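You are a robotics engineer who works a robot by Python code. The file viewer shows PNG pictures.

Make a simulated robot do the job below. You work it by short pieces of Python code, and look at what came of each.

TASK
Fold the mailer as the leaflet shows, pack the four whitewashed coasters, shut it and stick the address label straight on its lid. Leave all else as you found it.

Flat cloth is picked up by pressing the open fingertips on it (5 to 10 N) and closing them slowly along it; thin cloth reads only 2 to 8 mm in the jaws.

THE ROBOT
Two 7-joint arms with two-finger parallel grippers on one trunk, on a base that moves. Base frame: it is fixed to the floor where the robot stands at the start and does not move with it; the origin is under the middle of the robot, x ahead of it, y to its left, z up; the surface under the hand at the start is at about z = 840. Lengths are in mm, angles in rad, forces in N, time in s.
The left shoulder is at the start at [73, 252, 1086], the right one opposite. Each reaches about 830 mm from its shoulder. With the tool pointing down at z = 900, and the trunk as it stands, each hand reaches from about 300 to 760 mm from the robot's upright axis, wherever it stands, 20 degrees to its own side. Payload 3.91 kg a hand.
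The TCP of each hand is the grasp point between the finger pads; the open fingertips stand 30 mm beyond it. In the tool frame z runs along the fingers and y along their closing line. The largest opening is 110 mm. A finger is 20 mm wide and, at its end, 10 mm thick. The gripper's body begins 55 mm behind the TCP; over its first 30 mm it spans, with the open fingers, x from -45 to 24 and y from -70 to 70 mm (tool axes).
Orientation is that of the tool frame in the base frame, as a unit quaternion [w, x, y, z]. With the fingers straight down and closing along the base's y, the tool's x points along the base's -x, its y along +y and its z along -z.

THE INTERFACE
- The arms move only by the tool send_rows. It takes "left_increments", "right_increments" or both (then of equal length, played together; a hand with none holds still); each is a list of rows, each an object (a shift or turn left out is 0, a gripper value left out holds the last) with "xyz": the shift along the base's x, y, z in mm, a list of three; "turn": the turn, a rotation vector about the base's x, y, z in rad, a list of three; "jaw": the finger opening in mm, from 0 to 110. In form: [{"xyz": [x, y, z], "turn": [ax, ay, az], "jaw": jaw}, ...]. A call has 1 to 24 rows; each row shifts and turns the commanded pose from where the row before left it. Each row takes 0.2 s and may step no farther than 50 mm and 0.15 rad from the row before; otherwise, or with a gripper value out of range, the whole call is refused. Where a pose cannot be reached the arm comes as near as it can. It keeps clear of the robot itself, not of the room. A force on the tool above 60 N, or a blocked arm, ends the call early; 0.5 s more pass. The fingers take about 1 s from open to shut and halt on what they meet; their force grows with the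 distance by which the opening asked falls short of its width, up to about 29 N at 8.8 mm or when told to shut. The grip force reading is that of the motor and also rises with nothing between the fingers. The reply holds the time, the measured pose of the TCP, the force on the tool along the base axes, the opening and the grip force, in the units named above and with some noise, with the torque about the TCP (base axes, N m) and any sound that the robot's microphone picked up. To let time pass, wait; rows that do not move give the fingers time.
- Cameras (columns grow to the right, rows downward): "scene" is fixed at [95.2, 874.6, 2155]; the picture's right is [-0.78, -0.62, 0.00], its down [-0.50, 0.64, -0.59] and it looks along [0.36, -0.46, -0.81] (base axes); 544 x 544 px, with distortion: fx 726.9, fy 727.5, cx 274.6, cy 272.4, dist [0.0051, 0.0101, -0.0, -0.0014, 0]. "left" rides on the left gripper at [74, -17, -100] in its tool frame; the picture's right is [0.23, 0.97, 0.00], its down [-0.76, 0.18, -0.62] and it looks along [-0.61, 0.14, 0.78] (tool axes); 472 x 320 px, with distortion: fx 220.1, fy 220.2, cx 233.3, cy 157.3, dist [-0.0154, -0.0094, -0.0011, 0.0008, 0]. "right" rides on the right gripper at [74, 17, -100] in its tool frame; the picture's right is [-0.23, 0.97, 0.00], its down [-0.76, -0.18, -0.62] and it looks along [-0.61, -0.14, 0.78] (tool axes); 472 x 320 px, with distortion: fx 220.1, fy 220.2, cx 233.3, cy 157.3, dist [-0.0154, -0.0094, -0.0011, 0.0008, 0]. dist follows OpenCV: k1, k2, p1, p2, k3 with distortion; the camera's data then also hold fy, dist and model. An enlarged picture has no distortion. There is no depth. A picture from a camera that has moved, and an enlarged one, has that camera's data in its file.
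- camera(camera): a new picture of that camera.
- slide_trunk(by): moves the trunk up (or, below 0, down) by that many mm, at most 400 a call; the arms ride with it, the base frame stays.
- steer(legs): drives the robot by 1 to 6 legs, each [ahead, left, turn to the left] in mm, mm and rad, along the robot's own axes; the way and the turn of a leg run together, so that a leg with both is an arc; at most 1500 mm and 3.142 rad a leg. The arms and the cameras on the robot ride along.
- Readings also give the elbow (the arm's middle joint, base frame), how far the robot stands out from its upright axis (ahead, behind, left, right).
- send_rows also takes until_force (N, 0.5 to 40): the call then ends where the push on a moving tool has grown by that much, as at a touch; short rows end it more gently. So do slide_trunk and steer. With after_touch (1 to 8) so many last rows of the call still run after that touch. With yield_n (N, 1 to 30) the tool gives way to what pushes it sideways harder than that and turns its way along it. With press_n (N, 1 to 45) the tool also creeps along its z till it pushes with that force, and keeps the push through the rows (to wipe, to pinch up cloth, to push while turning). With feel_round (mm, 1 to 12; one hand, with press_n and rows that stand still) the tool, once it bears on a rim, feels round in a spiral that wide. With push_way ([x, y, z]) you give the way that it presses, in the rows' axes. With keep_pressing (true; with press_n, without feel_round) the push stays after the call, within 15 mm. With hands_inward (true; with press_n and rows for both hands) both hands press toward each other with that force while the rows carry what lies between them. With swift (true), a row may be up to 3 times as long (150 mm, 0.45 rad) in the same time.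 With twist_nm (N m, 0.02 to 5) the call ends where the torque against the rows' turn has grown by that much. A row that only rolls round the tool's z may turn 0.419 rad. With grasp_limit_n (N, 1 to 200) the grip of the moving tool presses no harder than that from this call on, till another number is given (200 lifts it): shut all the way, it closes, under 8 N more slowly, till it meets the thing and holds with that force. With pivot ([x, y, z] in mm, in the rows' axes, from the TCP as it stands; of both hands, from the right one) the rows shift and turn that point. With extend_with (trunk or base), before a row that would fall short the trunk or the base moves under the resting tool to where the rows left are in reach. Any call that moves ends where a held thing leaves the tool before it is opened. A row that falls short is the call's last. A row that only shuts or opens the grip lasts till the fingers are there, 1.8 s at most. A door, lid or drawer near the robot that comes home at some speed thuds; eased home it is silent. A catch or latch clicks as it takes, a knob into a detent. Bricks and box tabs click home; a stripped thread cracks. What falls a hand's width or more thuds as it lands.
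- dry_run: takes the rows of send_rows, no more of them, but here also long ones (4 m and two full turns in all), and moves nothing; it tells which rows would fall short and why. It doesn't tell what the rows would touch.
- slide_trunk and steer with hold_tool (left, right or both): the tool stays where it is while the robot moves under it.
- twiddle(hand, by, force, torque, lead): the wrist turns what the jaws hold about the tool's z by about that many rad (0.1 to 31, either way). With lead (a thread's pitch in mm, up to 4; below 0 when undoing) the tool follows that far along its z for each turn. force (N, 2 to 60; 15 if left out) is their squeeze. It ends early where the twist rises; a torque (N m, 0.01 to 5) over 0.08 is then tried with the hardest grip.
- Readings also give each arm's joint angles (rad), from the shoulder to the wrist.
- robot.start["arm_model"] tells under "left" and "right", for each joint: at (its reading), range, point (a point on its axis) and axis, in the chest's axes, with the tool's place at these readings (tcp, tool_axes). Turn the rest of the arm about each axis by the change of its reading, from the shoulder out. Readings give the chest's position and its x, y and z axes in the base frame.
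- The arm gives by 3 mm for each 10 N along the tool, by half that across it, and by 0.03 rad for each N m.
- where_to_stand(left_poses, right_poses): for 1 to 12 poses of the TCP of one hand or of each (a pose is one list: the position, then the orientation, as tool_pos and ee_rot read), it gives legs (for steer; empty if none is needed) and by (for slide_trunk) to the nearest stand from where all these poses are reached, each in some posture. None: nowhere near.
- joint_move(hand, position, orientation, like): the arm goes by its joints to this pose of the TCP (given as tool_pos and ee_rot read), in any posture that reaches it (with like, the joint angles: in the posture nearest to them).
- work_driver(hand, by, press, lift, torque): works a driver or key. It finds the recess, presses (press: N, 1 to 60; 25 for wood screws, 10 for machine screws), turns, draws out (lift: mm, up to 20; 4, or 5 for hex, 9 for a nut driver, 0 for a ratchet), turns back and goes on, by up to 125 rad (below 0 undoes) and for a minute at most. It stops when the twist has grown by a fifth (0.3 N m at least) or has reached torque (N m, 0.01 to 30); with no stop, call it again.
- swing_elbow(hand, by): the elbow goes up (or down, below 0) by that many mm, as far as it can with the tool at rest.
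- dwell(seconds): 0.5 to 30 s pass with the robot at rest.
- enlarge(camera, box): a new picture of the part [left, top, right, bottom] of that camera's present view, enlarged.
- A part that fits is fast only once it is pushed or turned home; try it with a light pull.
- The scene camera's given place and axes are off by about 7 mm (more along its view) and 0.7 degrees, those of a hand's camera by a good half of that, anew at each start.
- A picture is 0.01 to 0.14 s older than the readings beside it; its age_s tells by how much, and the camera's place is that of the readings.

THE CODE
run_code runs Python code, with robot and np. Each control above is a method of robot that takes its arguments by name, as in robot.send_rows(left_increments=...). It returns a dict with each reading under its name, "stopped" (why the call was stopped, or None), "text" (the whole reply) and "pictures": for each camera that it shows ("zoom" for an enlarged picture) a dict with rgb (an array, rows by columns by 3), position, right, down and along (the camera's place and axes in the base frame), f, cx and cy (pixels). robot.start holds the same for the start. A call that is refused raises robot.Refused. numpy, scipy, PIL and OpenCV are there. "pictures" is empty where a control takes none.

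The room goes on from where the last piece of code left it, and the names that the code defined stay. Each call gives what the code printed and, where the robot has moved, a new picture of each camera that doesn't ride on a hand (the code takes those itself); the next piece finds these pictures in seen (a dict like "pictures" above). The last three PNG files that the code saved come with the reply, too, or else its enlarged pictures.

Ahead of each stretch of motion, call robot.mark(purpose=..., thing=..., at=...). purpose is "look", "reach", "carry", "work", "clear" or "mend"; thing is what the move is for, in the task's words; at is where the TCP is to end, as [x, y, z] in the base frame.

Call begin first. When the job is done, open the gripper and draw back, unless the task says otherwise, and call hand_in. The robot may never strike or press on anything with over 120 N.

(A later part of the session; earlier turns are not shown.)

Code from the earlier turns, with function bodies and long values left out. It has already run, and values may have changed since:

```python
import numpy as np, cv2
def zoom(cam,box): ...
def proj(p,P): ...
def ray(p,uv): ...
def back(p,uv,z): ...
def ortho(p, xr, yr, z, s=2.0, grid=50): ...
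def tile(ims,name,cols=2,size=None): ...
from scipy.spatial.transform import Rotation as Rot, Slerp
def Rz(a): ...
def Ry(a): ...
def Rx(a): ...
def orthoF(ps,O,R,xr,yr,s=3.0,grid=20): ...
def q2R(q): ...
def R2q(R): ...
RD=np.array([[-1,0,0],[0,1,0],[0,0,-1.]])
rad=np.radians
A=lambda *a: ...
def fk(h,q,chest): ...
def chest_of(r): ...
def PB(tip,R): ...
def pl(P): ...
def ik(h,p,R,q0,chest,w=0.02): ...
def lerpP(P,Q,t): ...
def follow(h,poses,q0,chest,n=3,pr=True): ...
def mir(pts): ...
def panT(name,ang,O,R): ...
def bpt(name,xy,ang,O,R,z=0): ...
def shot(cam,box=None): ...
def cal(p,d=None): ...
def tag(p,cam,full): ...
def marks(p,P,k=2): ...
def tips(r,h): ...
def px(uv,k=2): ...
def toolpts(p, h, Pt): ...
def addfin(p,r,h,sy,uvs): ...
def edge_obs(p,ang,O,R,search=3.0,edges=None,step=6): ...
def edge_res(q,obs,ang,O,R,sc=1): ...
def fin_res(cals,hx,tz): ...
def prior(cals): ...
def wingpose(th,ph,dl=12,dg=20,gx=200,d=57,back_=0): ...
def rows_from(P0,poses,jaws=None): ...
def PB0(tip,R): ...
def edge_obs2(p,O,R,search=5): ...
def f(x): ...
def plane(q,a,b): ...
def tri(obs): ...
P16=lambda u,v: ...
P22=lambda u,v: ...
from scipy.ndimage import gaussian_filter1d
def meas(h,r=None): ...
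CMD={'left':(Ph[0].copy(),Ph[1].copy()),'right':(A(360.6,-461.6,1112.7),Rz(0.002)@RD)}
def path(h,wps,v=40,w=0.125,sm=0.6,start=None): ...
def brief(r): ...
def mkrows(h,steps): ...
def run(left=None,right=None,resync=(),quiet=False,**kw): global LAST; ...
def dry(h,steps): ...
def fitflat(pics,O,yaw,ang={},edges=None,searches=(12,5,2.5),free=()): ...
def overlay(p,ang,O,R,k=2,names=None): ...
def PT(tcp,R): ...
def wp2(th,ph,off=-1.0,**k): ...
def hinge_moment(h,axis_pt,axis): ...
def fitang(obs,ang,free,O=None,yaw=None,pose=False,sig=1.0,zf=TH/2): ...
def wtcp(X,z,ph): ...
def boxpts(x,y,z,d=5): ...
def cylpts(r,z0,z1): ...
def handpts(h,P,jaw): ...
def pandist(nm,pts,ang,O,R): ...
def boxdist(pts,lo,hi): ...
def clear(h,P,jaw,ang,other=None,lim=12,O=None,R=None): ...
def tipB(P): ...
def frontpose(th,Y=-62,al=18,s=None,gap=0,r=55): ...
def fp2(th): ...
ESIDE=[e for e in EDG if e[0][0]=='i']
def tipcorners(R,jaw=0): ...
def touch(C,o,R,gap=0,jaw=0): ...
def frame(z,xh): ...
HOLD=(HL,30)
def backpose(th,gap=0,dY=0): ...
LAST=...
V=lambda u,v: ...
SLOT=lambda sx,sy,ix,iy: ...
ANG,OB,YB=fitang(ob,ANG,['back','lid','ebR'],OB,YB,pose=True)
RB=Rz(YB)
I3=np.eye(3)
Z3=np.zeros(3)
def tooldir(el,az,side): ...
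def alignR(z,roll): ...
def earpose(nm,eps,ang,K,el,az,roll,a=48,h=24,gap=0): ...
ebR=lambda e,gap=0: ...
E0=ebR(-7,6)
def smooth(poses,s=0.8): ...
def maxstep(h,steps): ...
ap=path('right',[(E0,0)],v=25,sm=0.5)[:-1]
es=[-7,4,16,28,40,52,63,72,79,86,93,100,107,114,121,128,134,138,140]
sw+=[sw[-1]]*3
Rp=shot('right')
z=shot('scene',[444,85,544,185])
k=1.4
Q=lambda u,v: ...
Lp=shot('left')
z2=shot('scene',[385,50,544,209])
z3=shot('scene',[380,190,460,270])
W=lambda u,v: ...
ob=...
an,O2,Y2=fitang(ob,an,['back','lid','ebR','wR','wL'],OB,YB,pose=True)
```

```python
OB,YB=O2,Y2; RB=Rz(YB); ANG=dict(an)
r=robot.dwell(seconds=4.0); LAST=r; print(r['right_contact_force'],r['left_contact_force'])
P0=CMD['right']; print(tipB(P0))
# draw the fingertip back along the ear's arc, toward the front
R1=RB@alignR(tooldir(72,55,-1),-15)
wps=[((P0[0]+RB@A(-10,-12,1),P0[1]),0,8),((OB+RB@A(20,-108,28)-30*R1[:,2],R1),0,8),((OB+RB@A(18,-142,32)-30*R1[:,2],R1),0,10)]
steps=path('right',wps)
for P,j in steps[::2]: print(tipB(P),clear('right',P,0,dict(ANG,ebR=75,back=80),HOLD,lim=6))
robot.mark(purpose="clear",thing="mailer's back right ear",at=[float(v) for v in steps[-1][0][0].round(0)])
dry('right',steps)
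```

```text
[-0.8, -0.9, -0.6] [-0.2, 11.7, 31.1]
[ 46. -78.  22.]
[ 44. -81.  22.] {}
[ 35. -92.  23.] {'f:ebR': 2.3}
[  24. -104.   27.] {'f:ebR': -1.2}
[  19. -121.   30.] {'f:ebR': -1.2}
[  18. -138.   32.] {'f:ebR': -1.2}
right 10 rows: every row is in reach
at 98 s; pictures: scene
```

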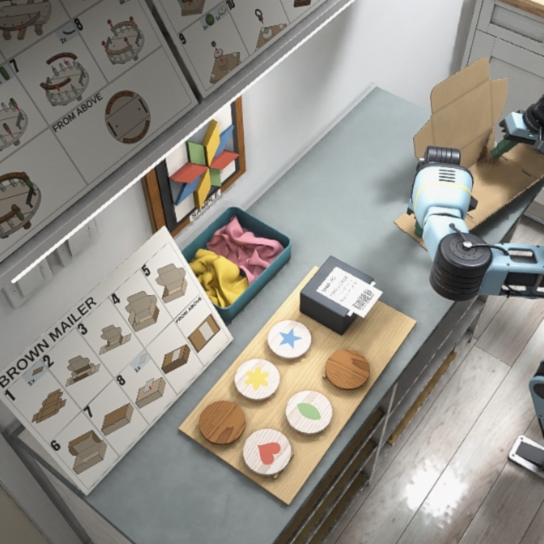

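```python
ANG.update({'back':81,'ebR':90,'wR':0,'wL':0})
def frontpose2(th,gap=0,Y=35):
    t=rad(th); u=A(-np.cos(t),0,np.sin(t)); o=A(-np.sin(t),0,-np.cos(t)); al=np.interp(th,[60,90,150],[18,16,16])
    return touch(A(-68,Y,0)+np.interp(th,[65,80,150],[52,55,54])*u+1.25*o,o,Ry(rad(-al))@RD,gap)
F0=frontpose2(66.5,12)
wa=PB((0,-72,48),alignR(tooldir(72,55,-1),-15)); wb=PB((-55,-25,88),Ry(rad(-14))@RD); wc=PB((-118,25,80),Ry(rad(-16))@RD)
steps=path('right',[(wa,0,14),(wb,0,28),(wc,0,28),(F0,0,20)])
for P,j in steps[::1]: print(tipB(P),clear('right',P,0,ANG,HOLD,lim=9))
for th in (67,80,110,150): print(th,clear('right',frontpose2(th),0,dict(ANG,front=th),HOLD,lim=9))
dry('right',steps+[(frontpose2(t),0) for t in range(70,156,12)])
```

```text
[ 41. -78.  24.] {'f:ebR': 0.9}
[ 31. -76.  30.] {'f:ebR': 5.1}
[ 19. -75.  37.] {}
[  7. -72.  44.] {}
[ -7. -65.  53.] {}
[-24. -52.  65.] {}
[-41. -37.  77.] {}
[-59. -22.  85.] {}
[-78.  -6.  85.] {}
[-98.   9.  82.] {}
[-112.   22.   76.] {}
[-114.   29.   61.] {'f:front': 8.2}
[-111.   33.   46.] {}
[-110.   35.   38.] {}
67 {'f:front': -1.2}
80 {'f:front': -0.3}
110 {'f:front': -0.2}
150 {'f:front': -0.1}
right 22 rows: every row is in reach
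at 98 s; pictures: scene
```

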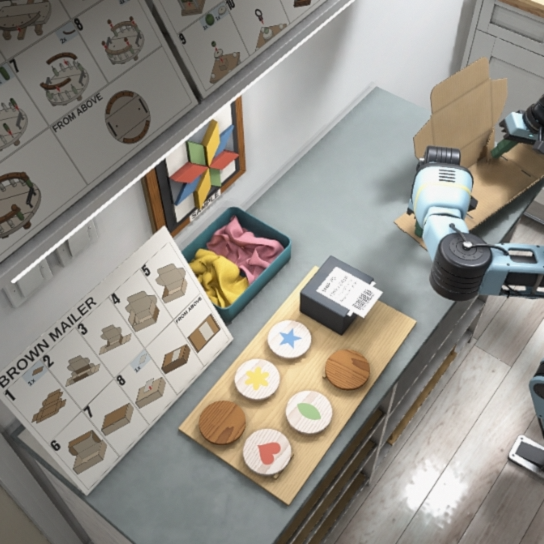

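```python
robot.mark(purpose="reach",thing="mailer's front wall",at=[float(v) for v in F0[0].round(0)])
r=run(right=steps)
Rp=shot('right'); z=shot('scene',[444,85,544,185]); z2=shot('scene',[385,50,544,209]); tile([overlay(Rp,ANG,OB,RB),overlay(z,ANG,OB,RB,1.4),overlay(z2,ANG,OB,RB,1.4)],"f.png",2)
```

```text
t 102.1 stopped None
l pos [ 512.1 -183.8  872.4] dcmd [1.5 2.9 8.4] drot 0.008 F [-1.4, 11.6, 31.7] M [0.11, 0.15, -0.02] jaw 27.5 grip 0.0
r pos [ 356.4 -343.   907.1] dcmd [-1.5 -0.4 -1.6] drot 0.004 F [0.1, -0.5, -0.1] M [0.01, 0.0, 0.04] jaw 0.0 grip 22.6
right joints allow a turn about the tool's z of: [4.014, -2.094]
at 102 s; pictures: scene, f.png
```

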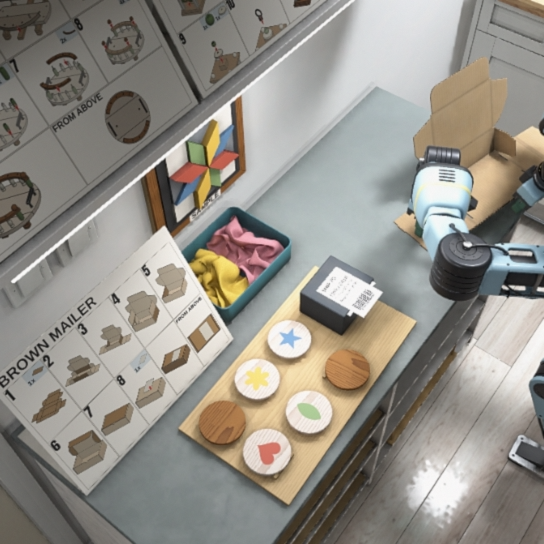

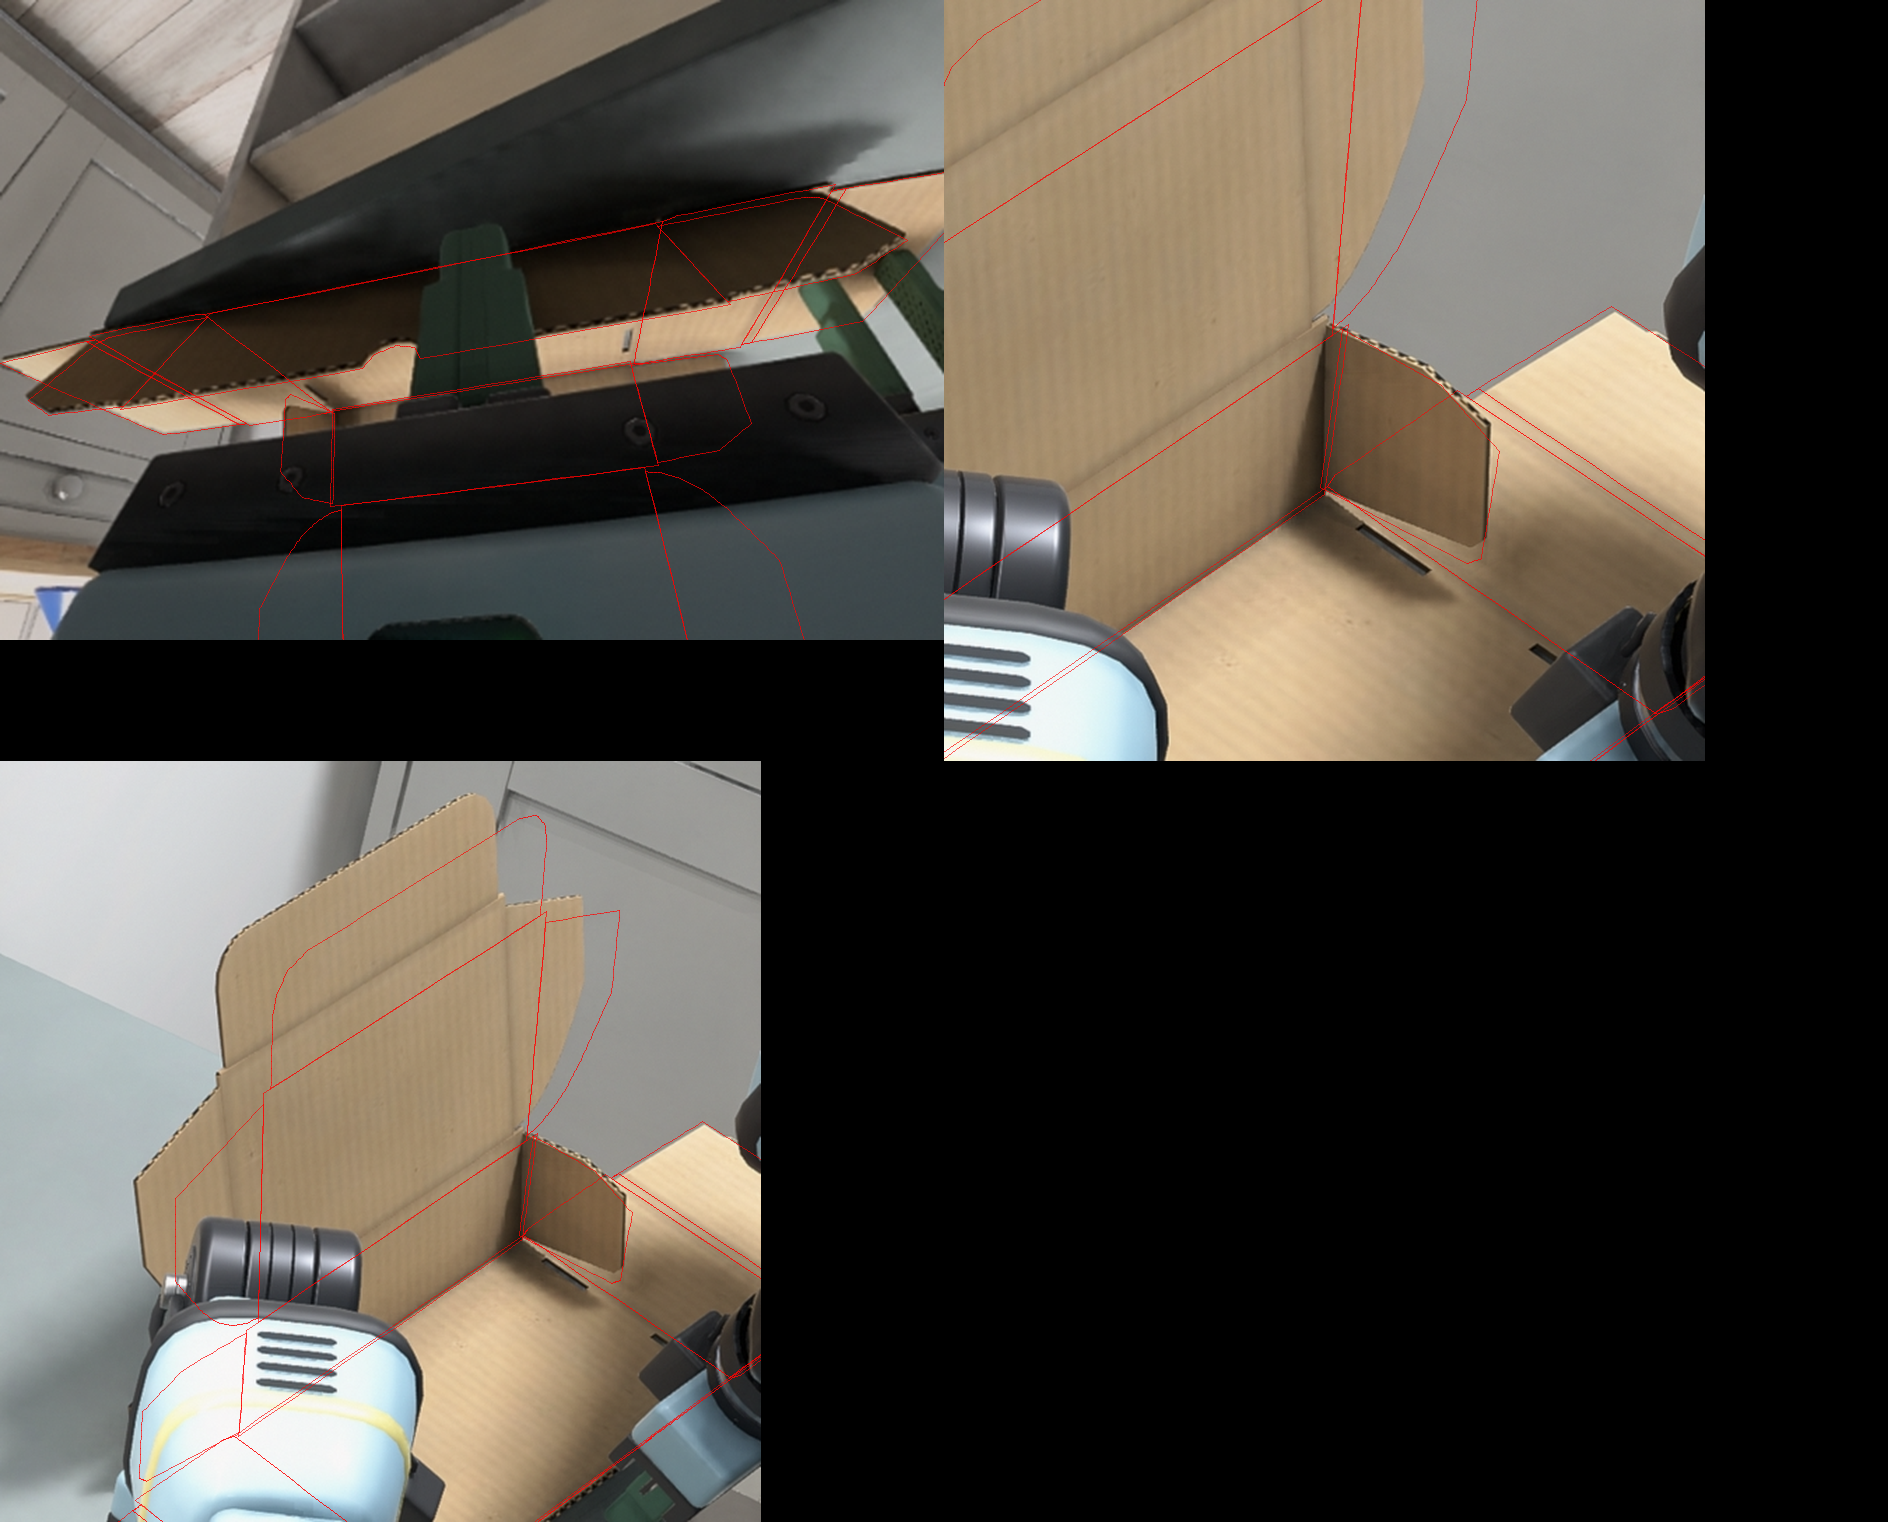

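```python
ANG.update({'back':73.5,'lid':-3})
steps=[(frontpose2(66.5,4),0)]+[(frontpose2(t),0) for t in (72,82,93,104,115,125,133,139,144,147,149,149,149,149)]
robot.mark(purpose="work",thing="mailer's front wall (fold over)",at=[float(v) for v in steps[-1][0][0].round(0)])
r=run(right=steps)
print('front moment',hinge_moment('right',OB+RB@A(-68,0,0),RB[:,1]))
an=dict(ANG,front=145)
Rp=shot('right'); z=shot('scene',[444,115,544,215]); tile([overlay(Rp,an,OB,RB),overlay(z,an,OB,RB,1.4)],"g.png",2)
```

```text
t 105.2 stopped None
l pos [ 512.3 -185.1  873.2] dcmd [1.7 1.6 9.2] drot 0.016 F [3.1, 8.6, 28.1] M [0.08, 0.1, 0.24] jaw 27.6 grip 0.0
r pos [ 432.7 -357.   903.2] dcmd [-3.2  1.7  6. ] drot 0.006 F [-9.5, -3.4, 11.6] M [-0.11, 0.07, -0.07] jaw 0.0 grip 23.3
right joints allow a turn about the tool's z of: [4.363, -1.745]
front moment -772.9947528222048
at 107 s; pictures: scene, g.png
```

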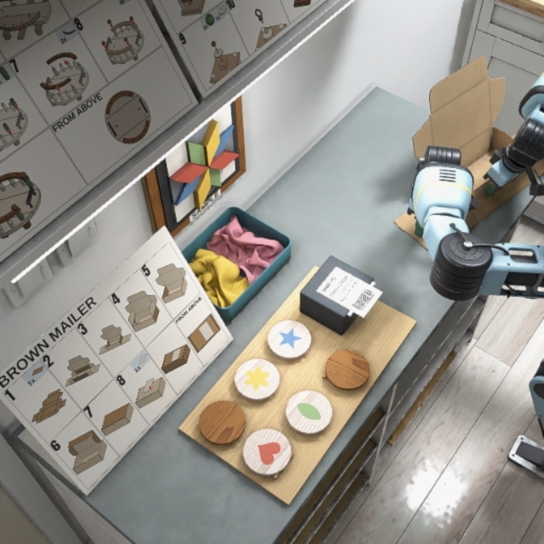

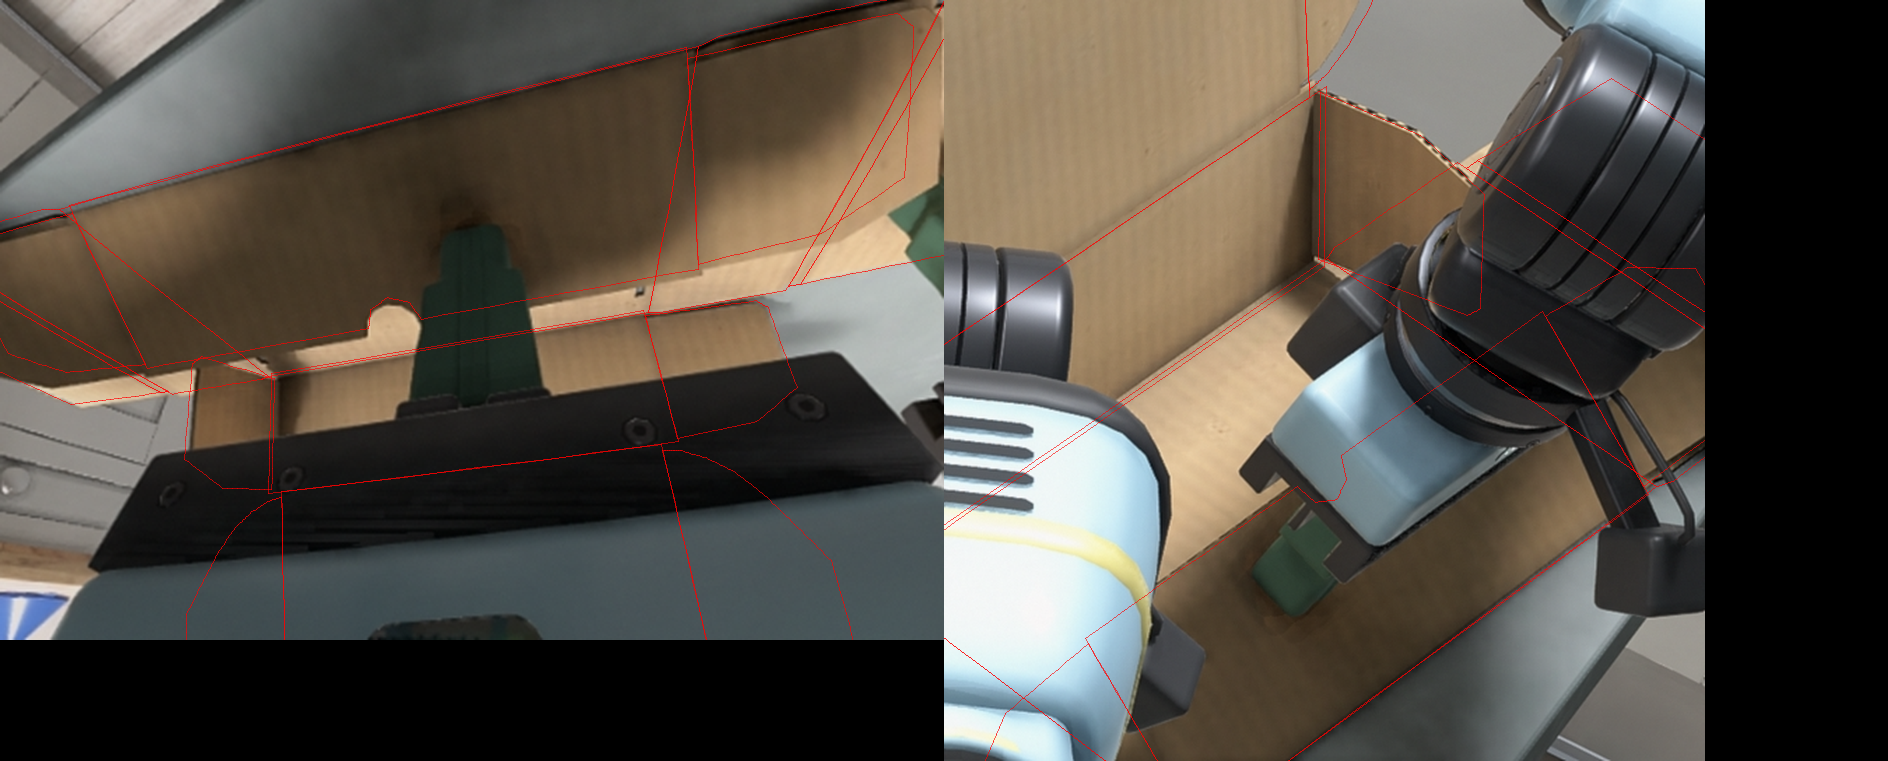

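```python
for s_ in (5.0,5.0):
    r=robot.dwell(seconds=s_); LAST=r
    print(r['t'],r['right_tool_pos'],r['right_contact_force'],'front',hinge_moment('right',OB+RB@A(-67,0,0),RB[:,1]))
Rp0=shot('right')
steps=[(frontpose2(t),0) for t in (147,141,133,124,115,107,100,94,89,84,80,76,72,69,69)]
robot.mark(purpose="clear",thing="mailer's front wall",at=[float(v) for v in steps[-1][0][0].round(0)])
r=run(right=steps)
an=dict(ANG,front=78)
Rp=shot('right'); z=shot('scene',[444,115,544,215]); tile([overlay(Rp0,dict(ANG,front=143),OB,RB),overlay(Rp,an,OB,RB),overlay(z,an,OB,RB,1.4)],"h.png",2)
```

```text
111.8 [435.5, -358.0, 900.2] [-6.2, -2.1, 7.2] front -491.144243826226
116.8 [435.7, -358.1, 900.1] [-5.5, -2.2, 5.8] front -409.17064299369014
t 120.3 stopped None
l pos [ 512.5 -185.3  873.1] dcmd [1.9 1.4 9.1] drot 0.012 F [-1.9, 8.5, 30.6] M [0.1, 0.13, 0.16] jaw 27.7 grip 0.0
r pos [ 371.8 -344.5  913.9] dcmd [ 1.1  0.7 -1.1] drot 0.002 F [0.5, 0.2, -0.3] M [0.01, 0.02, 0.0] jaw 0.0 grip 22.5
right joints allow a turn about the tool's z of: [4.014, -1.92]
at 120 s; pictures: scene, h.png
```

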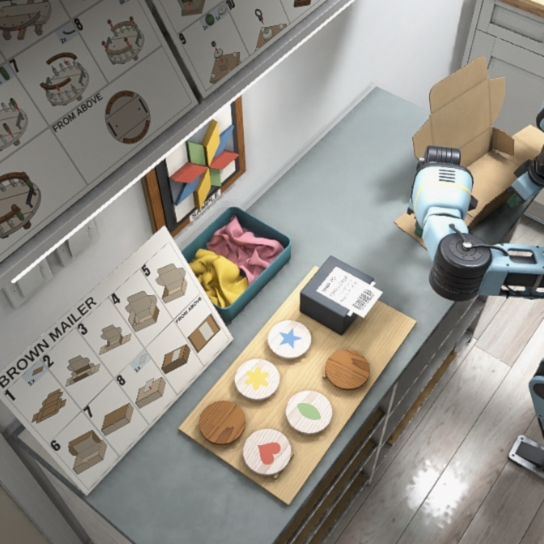

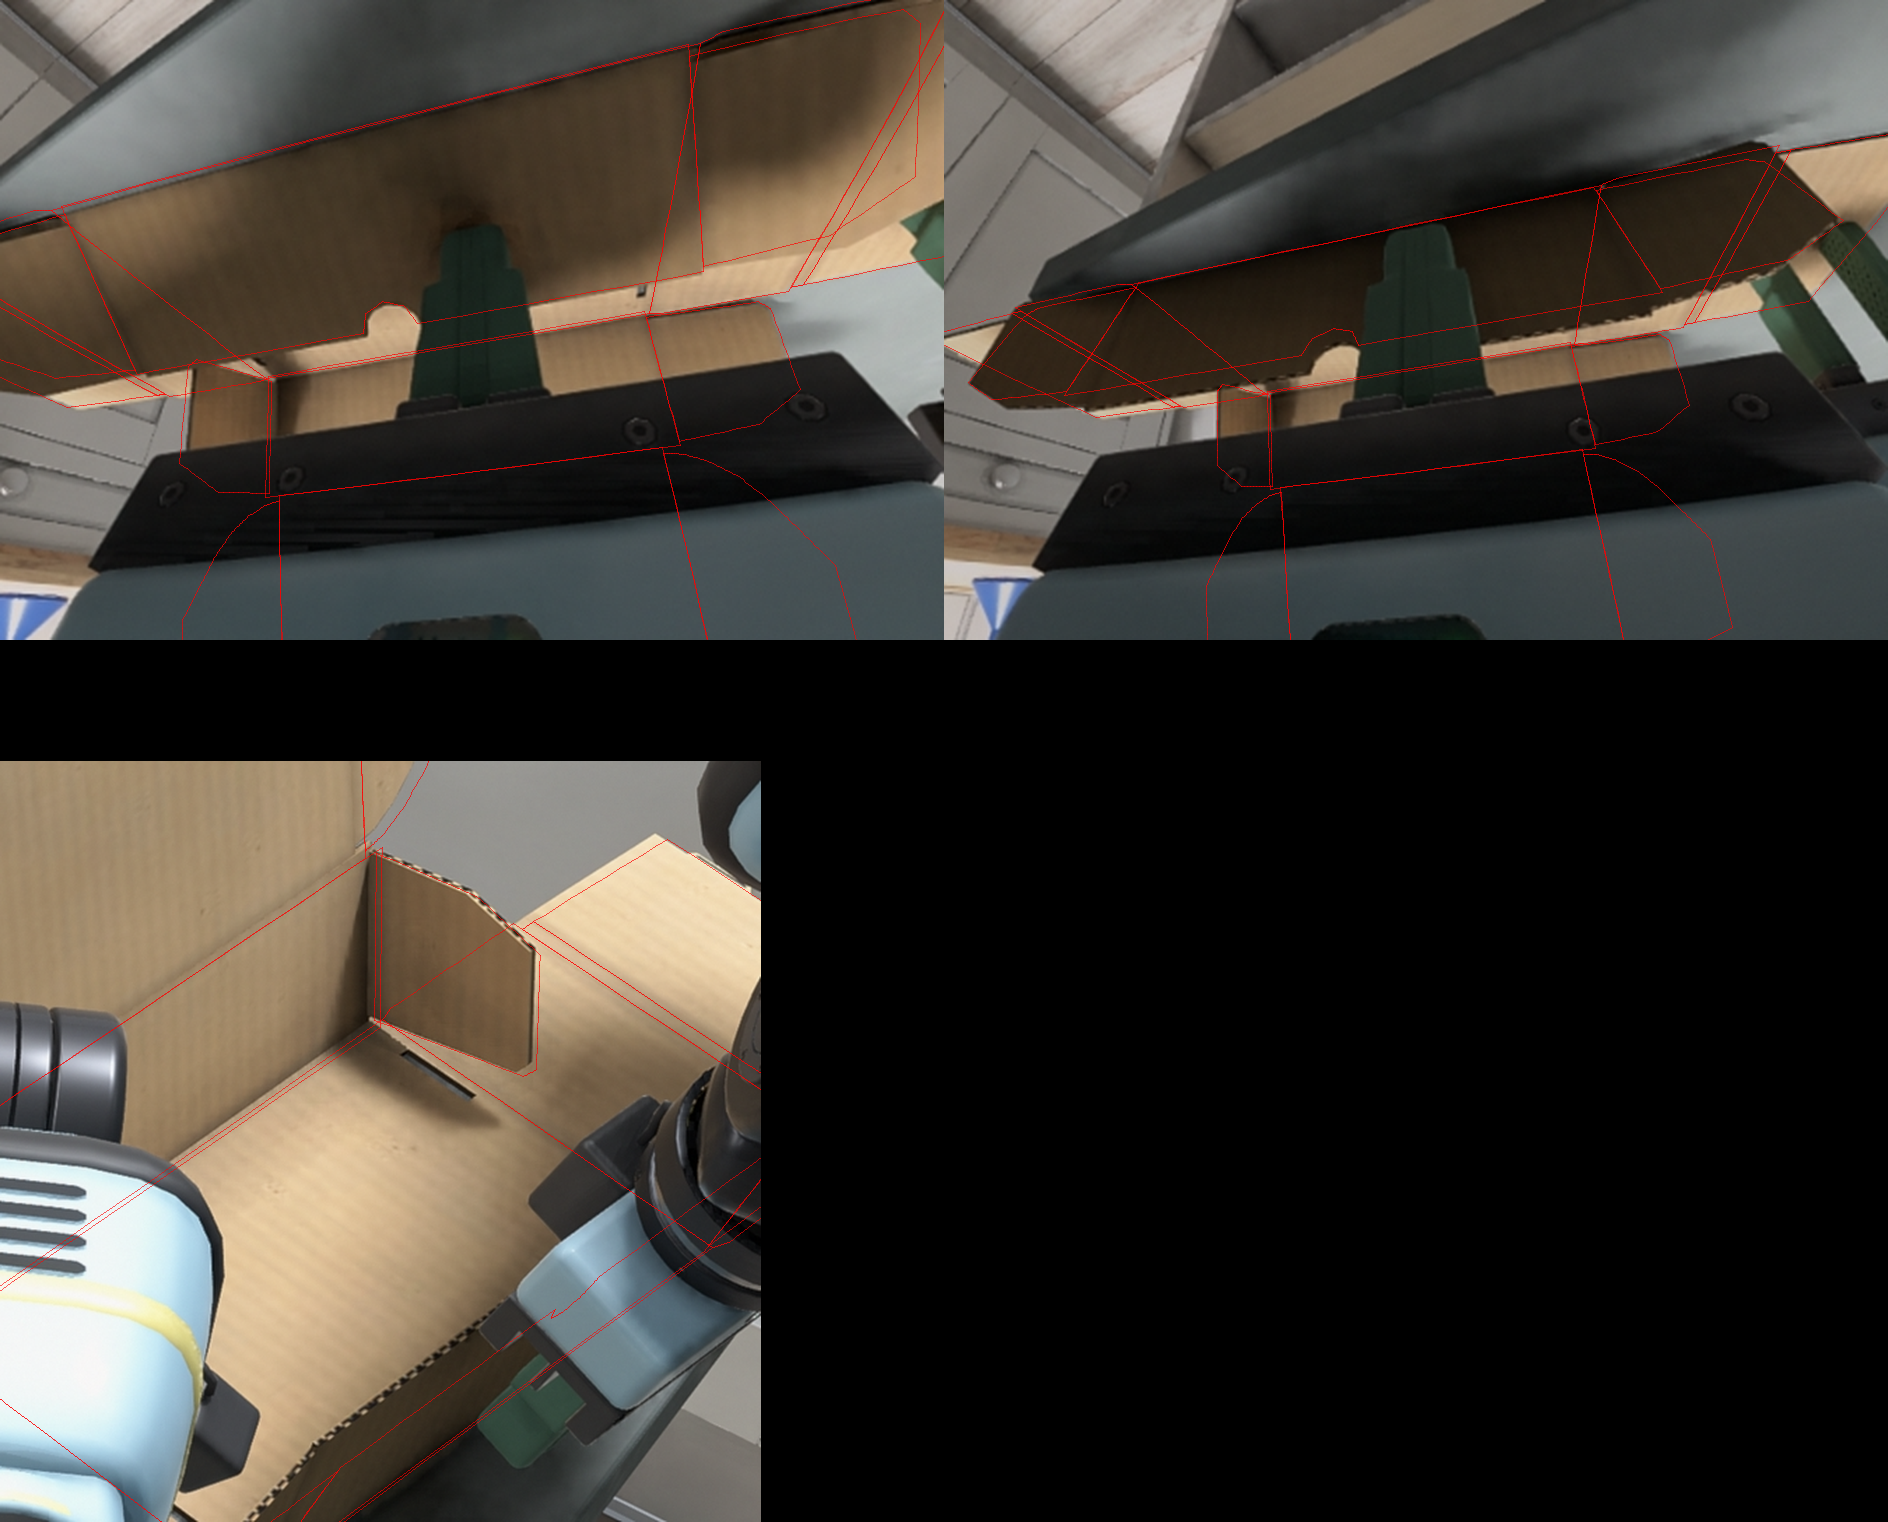

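```python
Za=shot('right',[0,130,140,225]); Zb=shot('right',[330,60,470,170]); Zc=shot('scene',[444,165,524,245]); Lp=shot('left')
Q=lambda u,v:px((u-944,v),2); W=lambda u,v:px((u,v-761),1.4)
ob=[(Rp,'efL',(-118.5,173.8),Q(1838,219)),(Rp,'efR',(-118.5,-173.8),Q(970,384)),(Rp,'front',(-136.3,109.5),Q(1652,314)),(Rp,'front',(-136.3,-10.5),Q(1310,373)),
    (z,'iR',(62.7,-254.8),W(655,834)),(z,'base',(22,-108.2),W(476,1096)),(z,'base',(50.2,-108.2),W(406,1051)),(z,'ebR',(118.5,-173.8),W(531,950)),(z,'back',(136.3,-109.5),W(369,848))]
O2,Y2=fitflat([shot('scene',[380,190,460,270]),shot('left',[230,0,348,80]),shot('left',[230,60,348,140])],OB,YB,edges=ESIDE,searches=(5,3,2))
ob+=[(Lp,'iL',(-62.7,254.8),proj(cal(Lp),bpt('iL',(-62.7,254.8),{},O2,Rz(Y2),1.25))[0])]
ANG,OB,YB=fitang(ob,dict(ANG,front=86),['front','efL','efR','ebR','back'],OB,YB,pose=True); RB=Rz(YB)
tile([overlay(Za,ANG,OB,RB,1.8),overlay(Zb,ANG,OB,RB,1.8),overlay(Zc,ANG,OB,RB,1.3),overlay(Lp,ANG,OB,RB,1.8)],"a.png",2)
```

```text
fit [ 471.4 -401.5] yaw -10.76 {} n 21 rms 0.25
{'front': 85.5, 'efL': -7.0, 'efR': -8.7, 'ebR': 90.2, 'back': 73.4} [ 469.7 -401.5  841.9] yaw -11.04 res [ 0.8  0.4  0.  -0.   0.7 -0.2  0.7 -0.2 -0.2 -0.6 -0.  -0.3  0.8 -0.6 -0.1 -0.2  0.9 -1.6  0.3 -0.4]
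at 120 s; pictures: a.png
```

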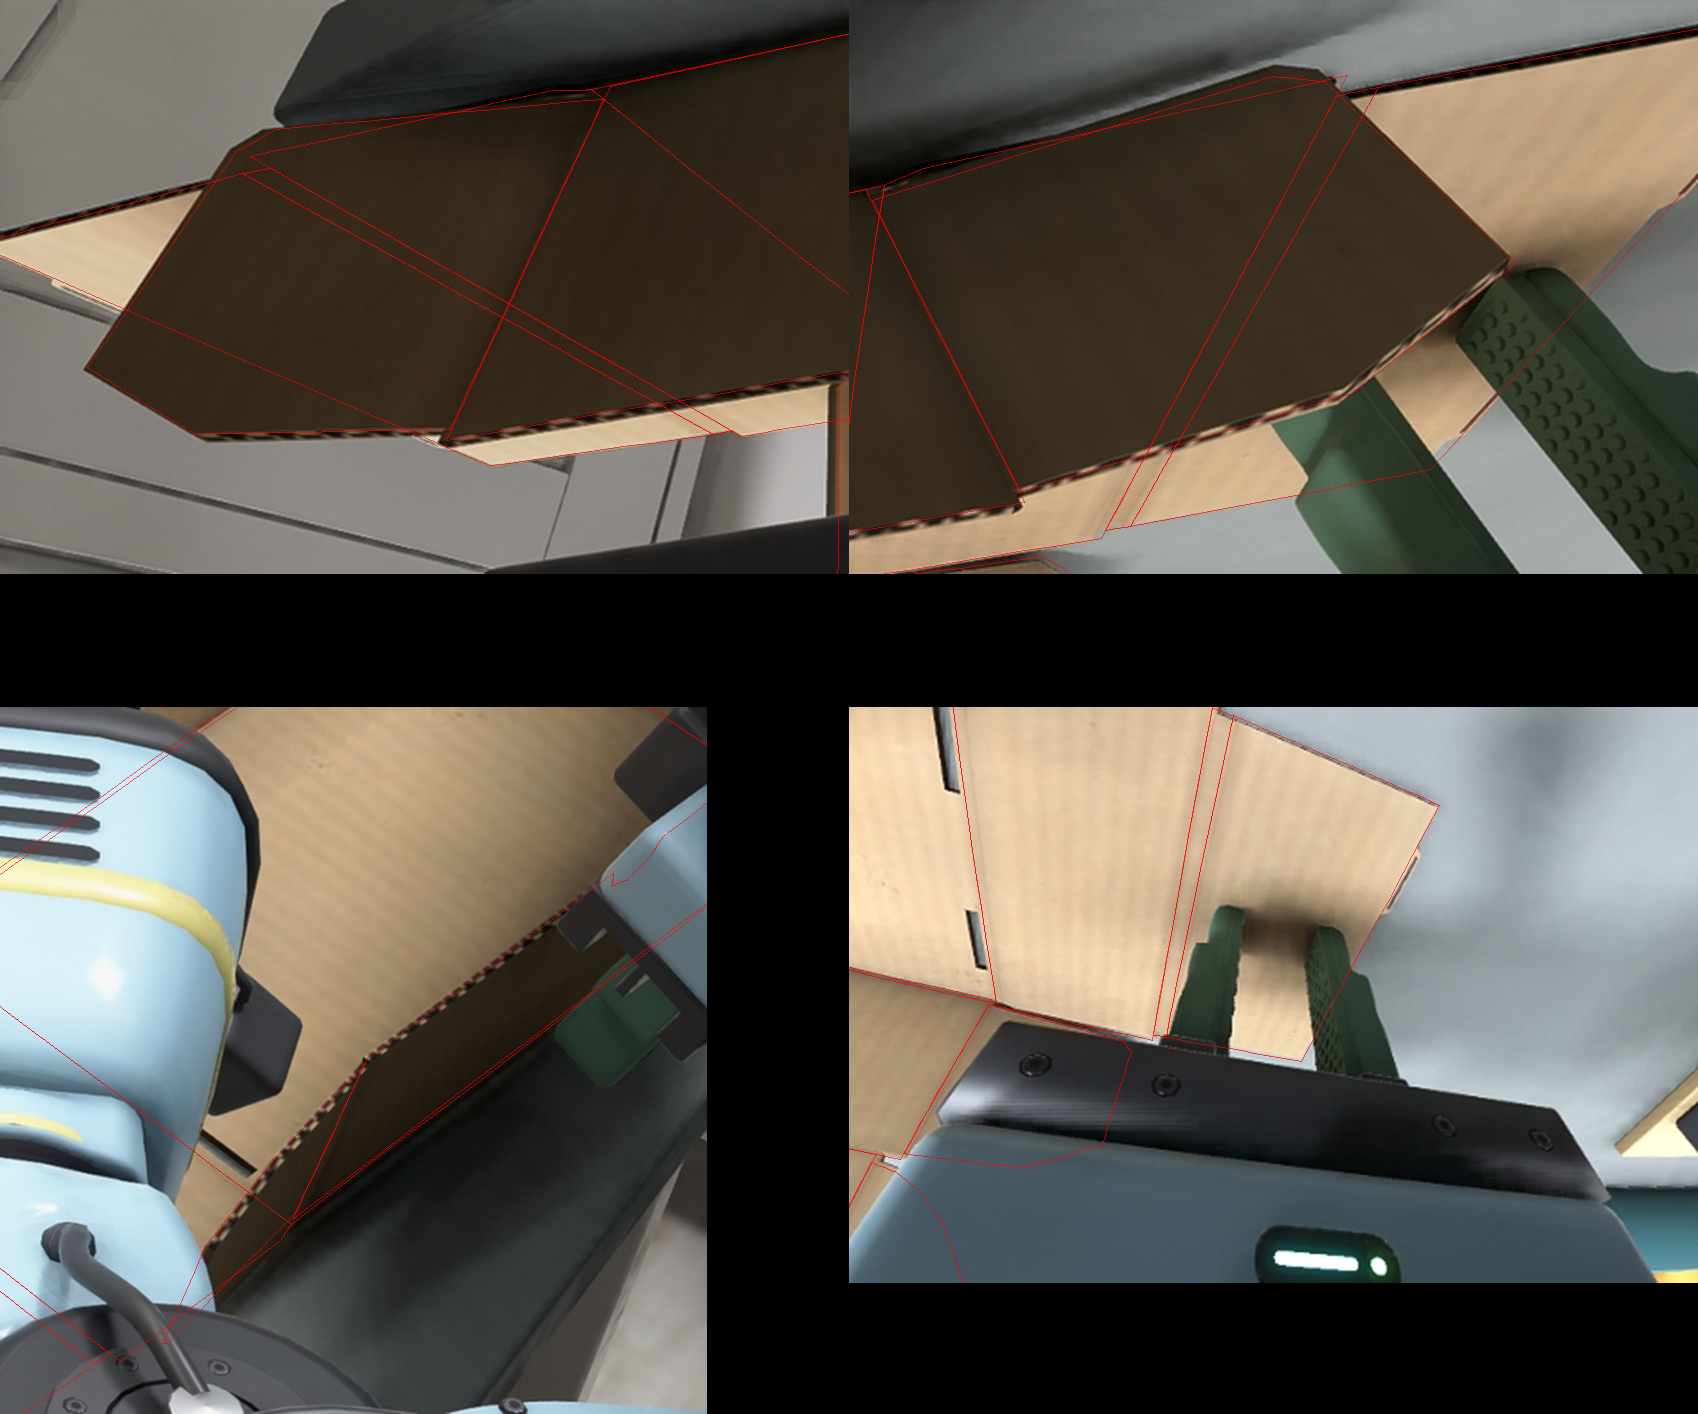

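```python
def earpose2(nm,eps,ang,g=14,off=Z3,roll=0,a=52,h=14,gap=0):
    side=1 if nm[2]=='L' else -1; sx=1 if nm[1]=='b' else -1
    an=dict(ang); an[nm]=eps; Rp,tp=panT(nm,an,Z3,I3); o=-Rp[:,2]; u=sx*Rp[:,0]
    C=Rp@A(sx*(68+h),side*(109.5+a),-1.25)+tp
    return touch(C,o,alignR(-u*np.cos(rad(g))-o*np.sin(rad(g))+off,roll),gap)
efR=lambda e,gap=0:earpose2('efR',e,ANG,g=np.interp(e,[0,90,155],[12,16,20]),off=A(0,-0.25,0)*np.clip(1-e/45,0,1),a=np.interp(e,[0,90,155],[52,50,50]),h=np.interp(e,[0,60,155],[15,13,16]),gap=gap)
for e in (-8,15,35,55,75,95,115,135,155):
    P=efR(e); print(e,tipB(P),clear('right',P,0,dict(ANG,efR=e),HOLD,lim=8))
E0=efR(-8.7,7)
ap=path('right',[((E0[0]+RB@A(-6,40,14),E0[1]),0,35),(E0,0,25)])
for P,j in ap: print(tipB(P),clear('right',P,0,ANG,HOLD,lim=8))
dry('right',ap+[(efR(e),0) for e in range(0,156,12)])
```

```text
-8 [ -87. -158.   10.] {'f:efR': -0.7}
15 [ -67. -167.   12.] {'f:efR': -0.8}
35 [ -50. -161.   11.] {'f:efR': -1.1, 'f:sR': 5.9}
55 [ -37. -148.   10.] {'f:efR': -1.2, 'f:sR': 4.6, 'counter': 7.2}
75 [ -29. -132.   11.] {'f:efR': -1.1, 'f:sR': 5.9}
95 [ -14. -115.   13.] {'f:efR': -1.2}
115 [-14. -98.  13.] {'f:efR': -1.2}
135 [-24. -83.  13.] {'f:base': 7.6, 'f:efR': -1.2}
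155 [-38. -72.  13.] {'f:base': 7.8, 'f:efR': -1.2}
[-99.  23.  42.] {}
[-99.  -6.  38.] {}
[-100.  -39.   34.] {}
[-100.  -73.   29.] {}
[-100. -105.   24.] {}
[ -98. -130.   18.] {}
[ -96. -148.   12.] {}
[ -95. -157.    9.] {'f:efR': 6.3}
right 21 rows: every row is in reach
at 120 s; pictures: scene
```

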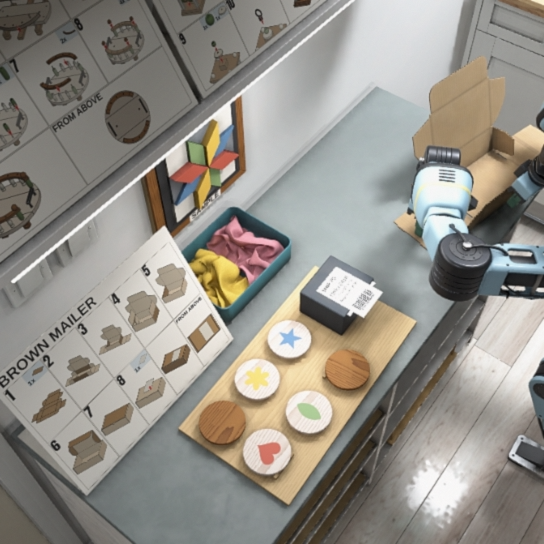

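```python
robot.mark(purpose="reach",thing="mailer's front right ear",at=[float(v) for v in E0[0].round(0)])
r=run(right=ap,quiet=True)
es=[-9,2,13,24,35,46,57,68,79,90,101,112,123,133,142,149,153,154]
sw=[(P,0) for P in smooth([efR(e) for e in es])]; sw+=[sw[-1]]*2
print(maxstep('right',sw))
robot.mark(purpose="work",thing="mailer's front right ear (fold in)",at=[float(v) for v in sw[-1][0][0].round(0)])
r=run(right=sw,until_force=5)
print(tipB(meas('right')))
an=dict(ANG,efR=154)
Rp=shot('right'); z=shot('scene',[464,115,544,195]); tile([overlay(Rp,an,OB,RB),overlay(z,an,OB,RB,1.4)],"b.png",2)
```

```text
(np.float64(12.6), np.float64(0.102), 20)
t 129.4 stopped None
l pos [ 512.5 -185.6  873.1] dcmd [1.9 1.1 9.1] drot 0.011 F [-0.1, 7.5, 29.1] M [0.09, 0.11, 0.15] jaw 27.9 grip 0.0
r pos [ 426.8 -470.9  883.3] dcmd [ 1.1  0.4 -0.2] drot 0.005 F [0.2, 0.4, -0.4] M [-0.02, -0.02, 0.0] jaw 0.0 grip 23.1
right joints allow a turn about the tool's z of: [5.236, -1.396]
[-36. -72.  13.]
at 129 s; pictures: scene, b.png
```

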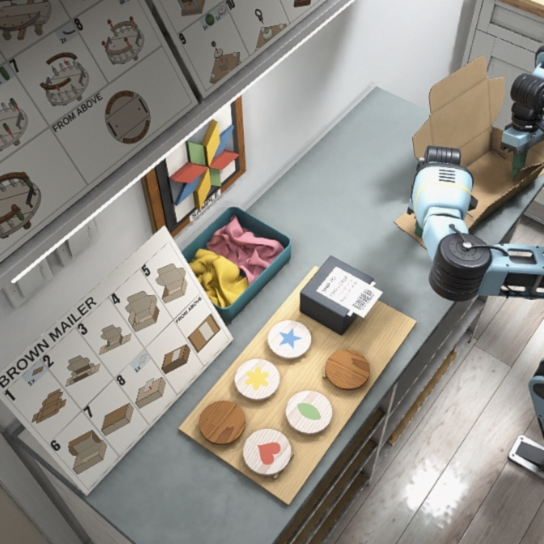

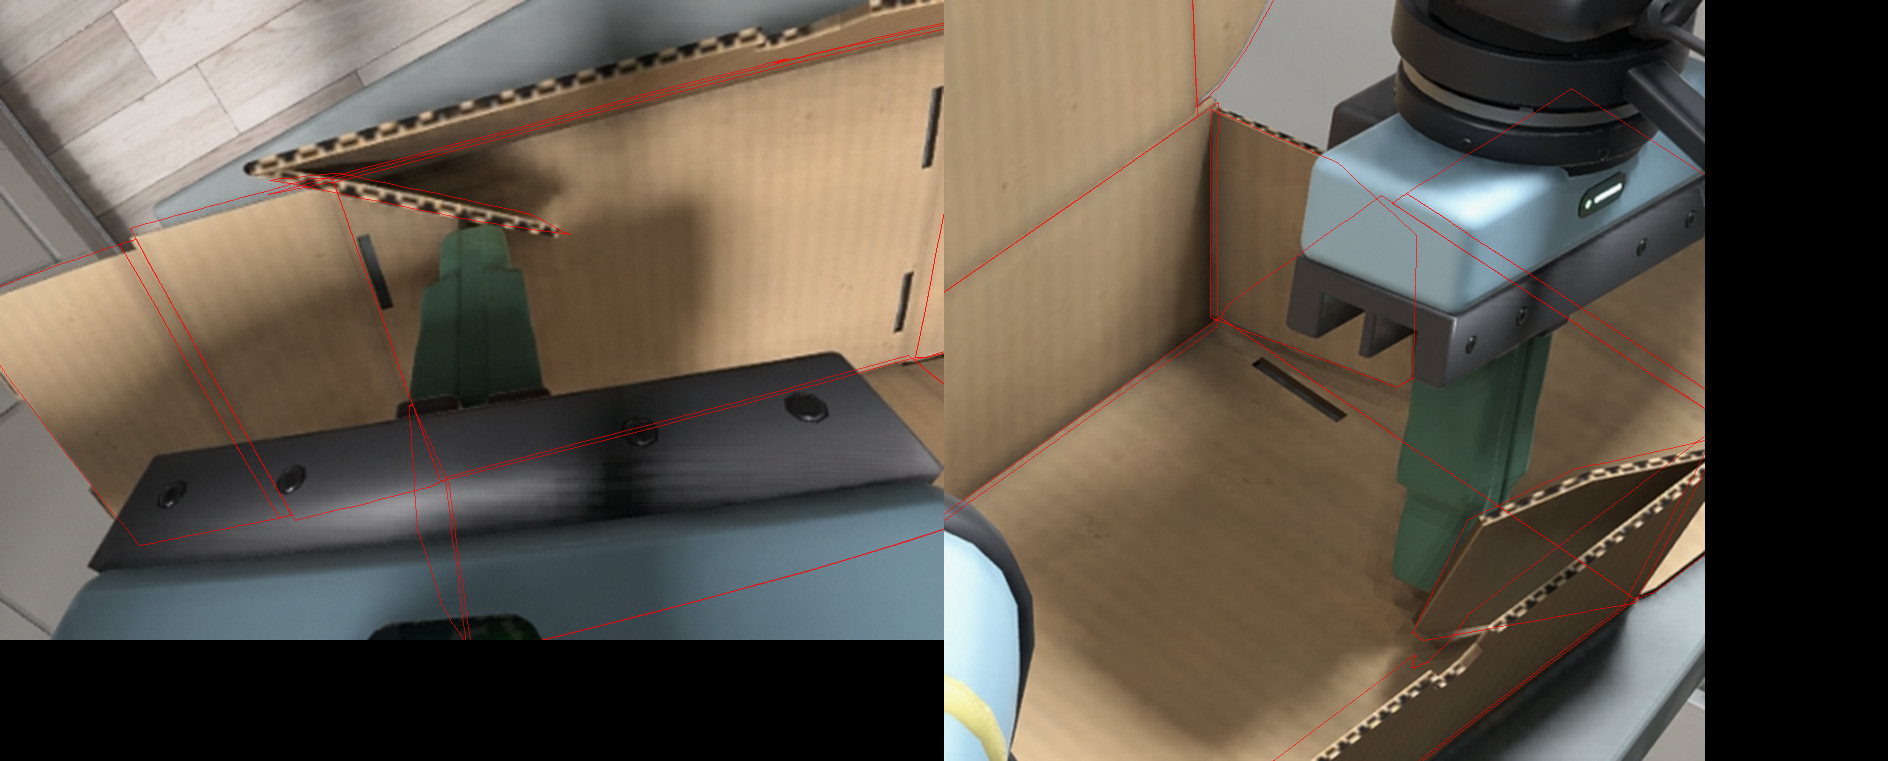

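```python
r=robot.dwell(seconds=5.5); LAST=r
ANG.update({'efR':90,'front':80})
HR=PB((4,-60,1.25),RD)
steps=path('right',[(PB((-14,-82,14),lerpP((Z3,RB.T@CMD['right'][1]),(Z3,RD),.5)[1]),0,9),(PB((8,-68,14),RD),0,9),(PB((5,-61,9),RD),38,9),(PB((4,-60,4),RD),40,6)])
for P,j in steps: print(tipB(P),round(j),clear('right',P,j,ANG,HOLD,lim=6))
robot.mark(purpose="reach",thing="mailer base (hold down)",at=[float(v) for v in HR[0].round(0)])
r=run(right=steps)
robot.mark(purpose="work",thing="mailer base (hold down)",at=[float(v) for v in HR[0].round(0)])
r=run(right=[(HR,40)]*5,press_n=18,keep_pressing=True)
CMD['right']=(A(HR[0][0],HR[0][1],LAST['right_tool_pos'][2]-4),HR[1])
Rp=shot('right'); z=shot('scene',[464,115,544,195]); tile([overlay(Rp,ANG,OB,RB),overlay(z,ANG,OB,RB,1.4)],"c.png",2)
```

```text
[-33. -74.  13.] 0 {}
[-26. -77.  13.] 0 {}
[-17. -80.  14.] 0 {}
[ -9. -78.  14.] 0 {}
[ -2. -74.  14.] 0 {}
[  4. -70.  14.] 2 {}
[  7. -66.  12.] 14 {}
[  6. -62.   9.] 30 {}
[  4. -61.   6.] 38 {'f:base': 4.7}
[  4. -60.   4.] 40 {'f:base': 2.7, 'counter': 5.4}
t 138.0 stopped None
l pos [ 510.6 -186.3  872.4] dcmd [0.  0.4 8.4] drot 0.011 F [-0.3, 6.2, 31.2] M [0.07, 0.1, 0.08] jaw 28.2 grip 0.1
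r pos [ 462.8 -460.9  875.3] dcmd [ 0.7  0.2 -0.6] drot 0.005 F [-0.1, -0.3, -0.9] M [0.02, 0.03, 0.02] jaw 39.7 grip 0.1
right joints allow a turn about the tool's z of: [4.887, -1.396]
t 139.1 stopped None
l pos [ 510.5 -186.3  872.5] dcmd [-0.1  0.4  8.5] drot 0.015 F [1.3, 6.1, 29.5] M [0.05, 0.08, 0.04] jaw 28.2 grip 0.0
r pos [ 463.2 -460.1  872.7] dcmd [ 1.1  1.  -0.4] drot 0.006 F [-1.2, -4.2, 17.8] M [-0.11, 0.08, 0.08] jaw 39.7 grip 0.1
right joints allow a turn about the tool's z of: [4.887, -1.396]
at 139 s; pictures: scene, c.png
```

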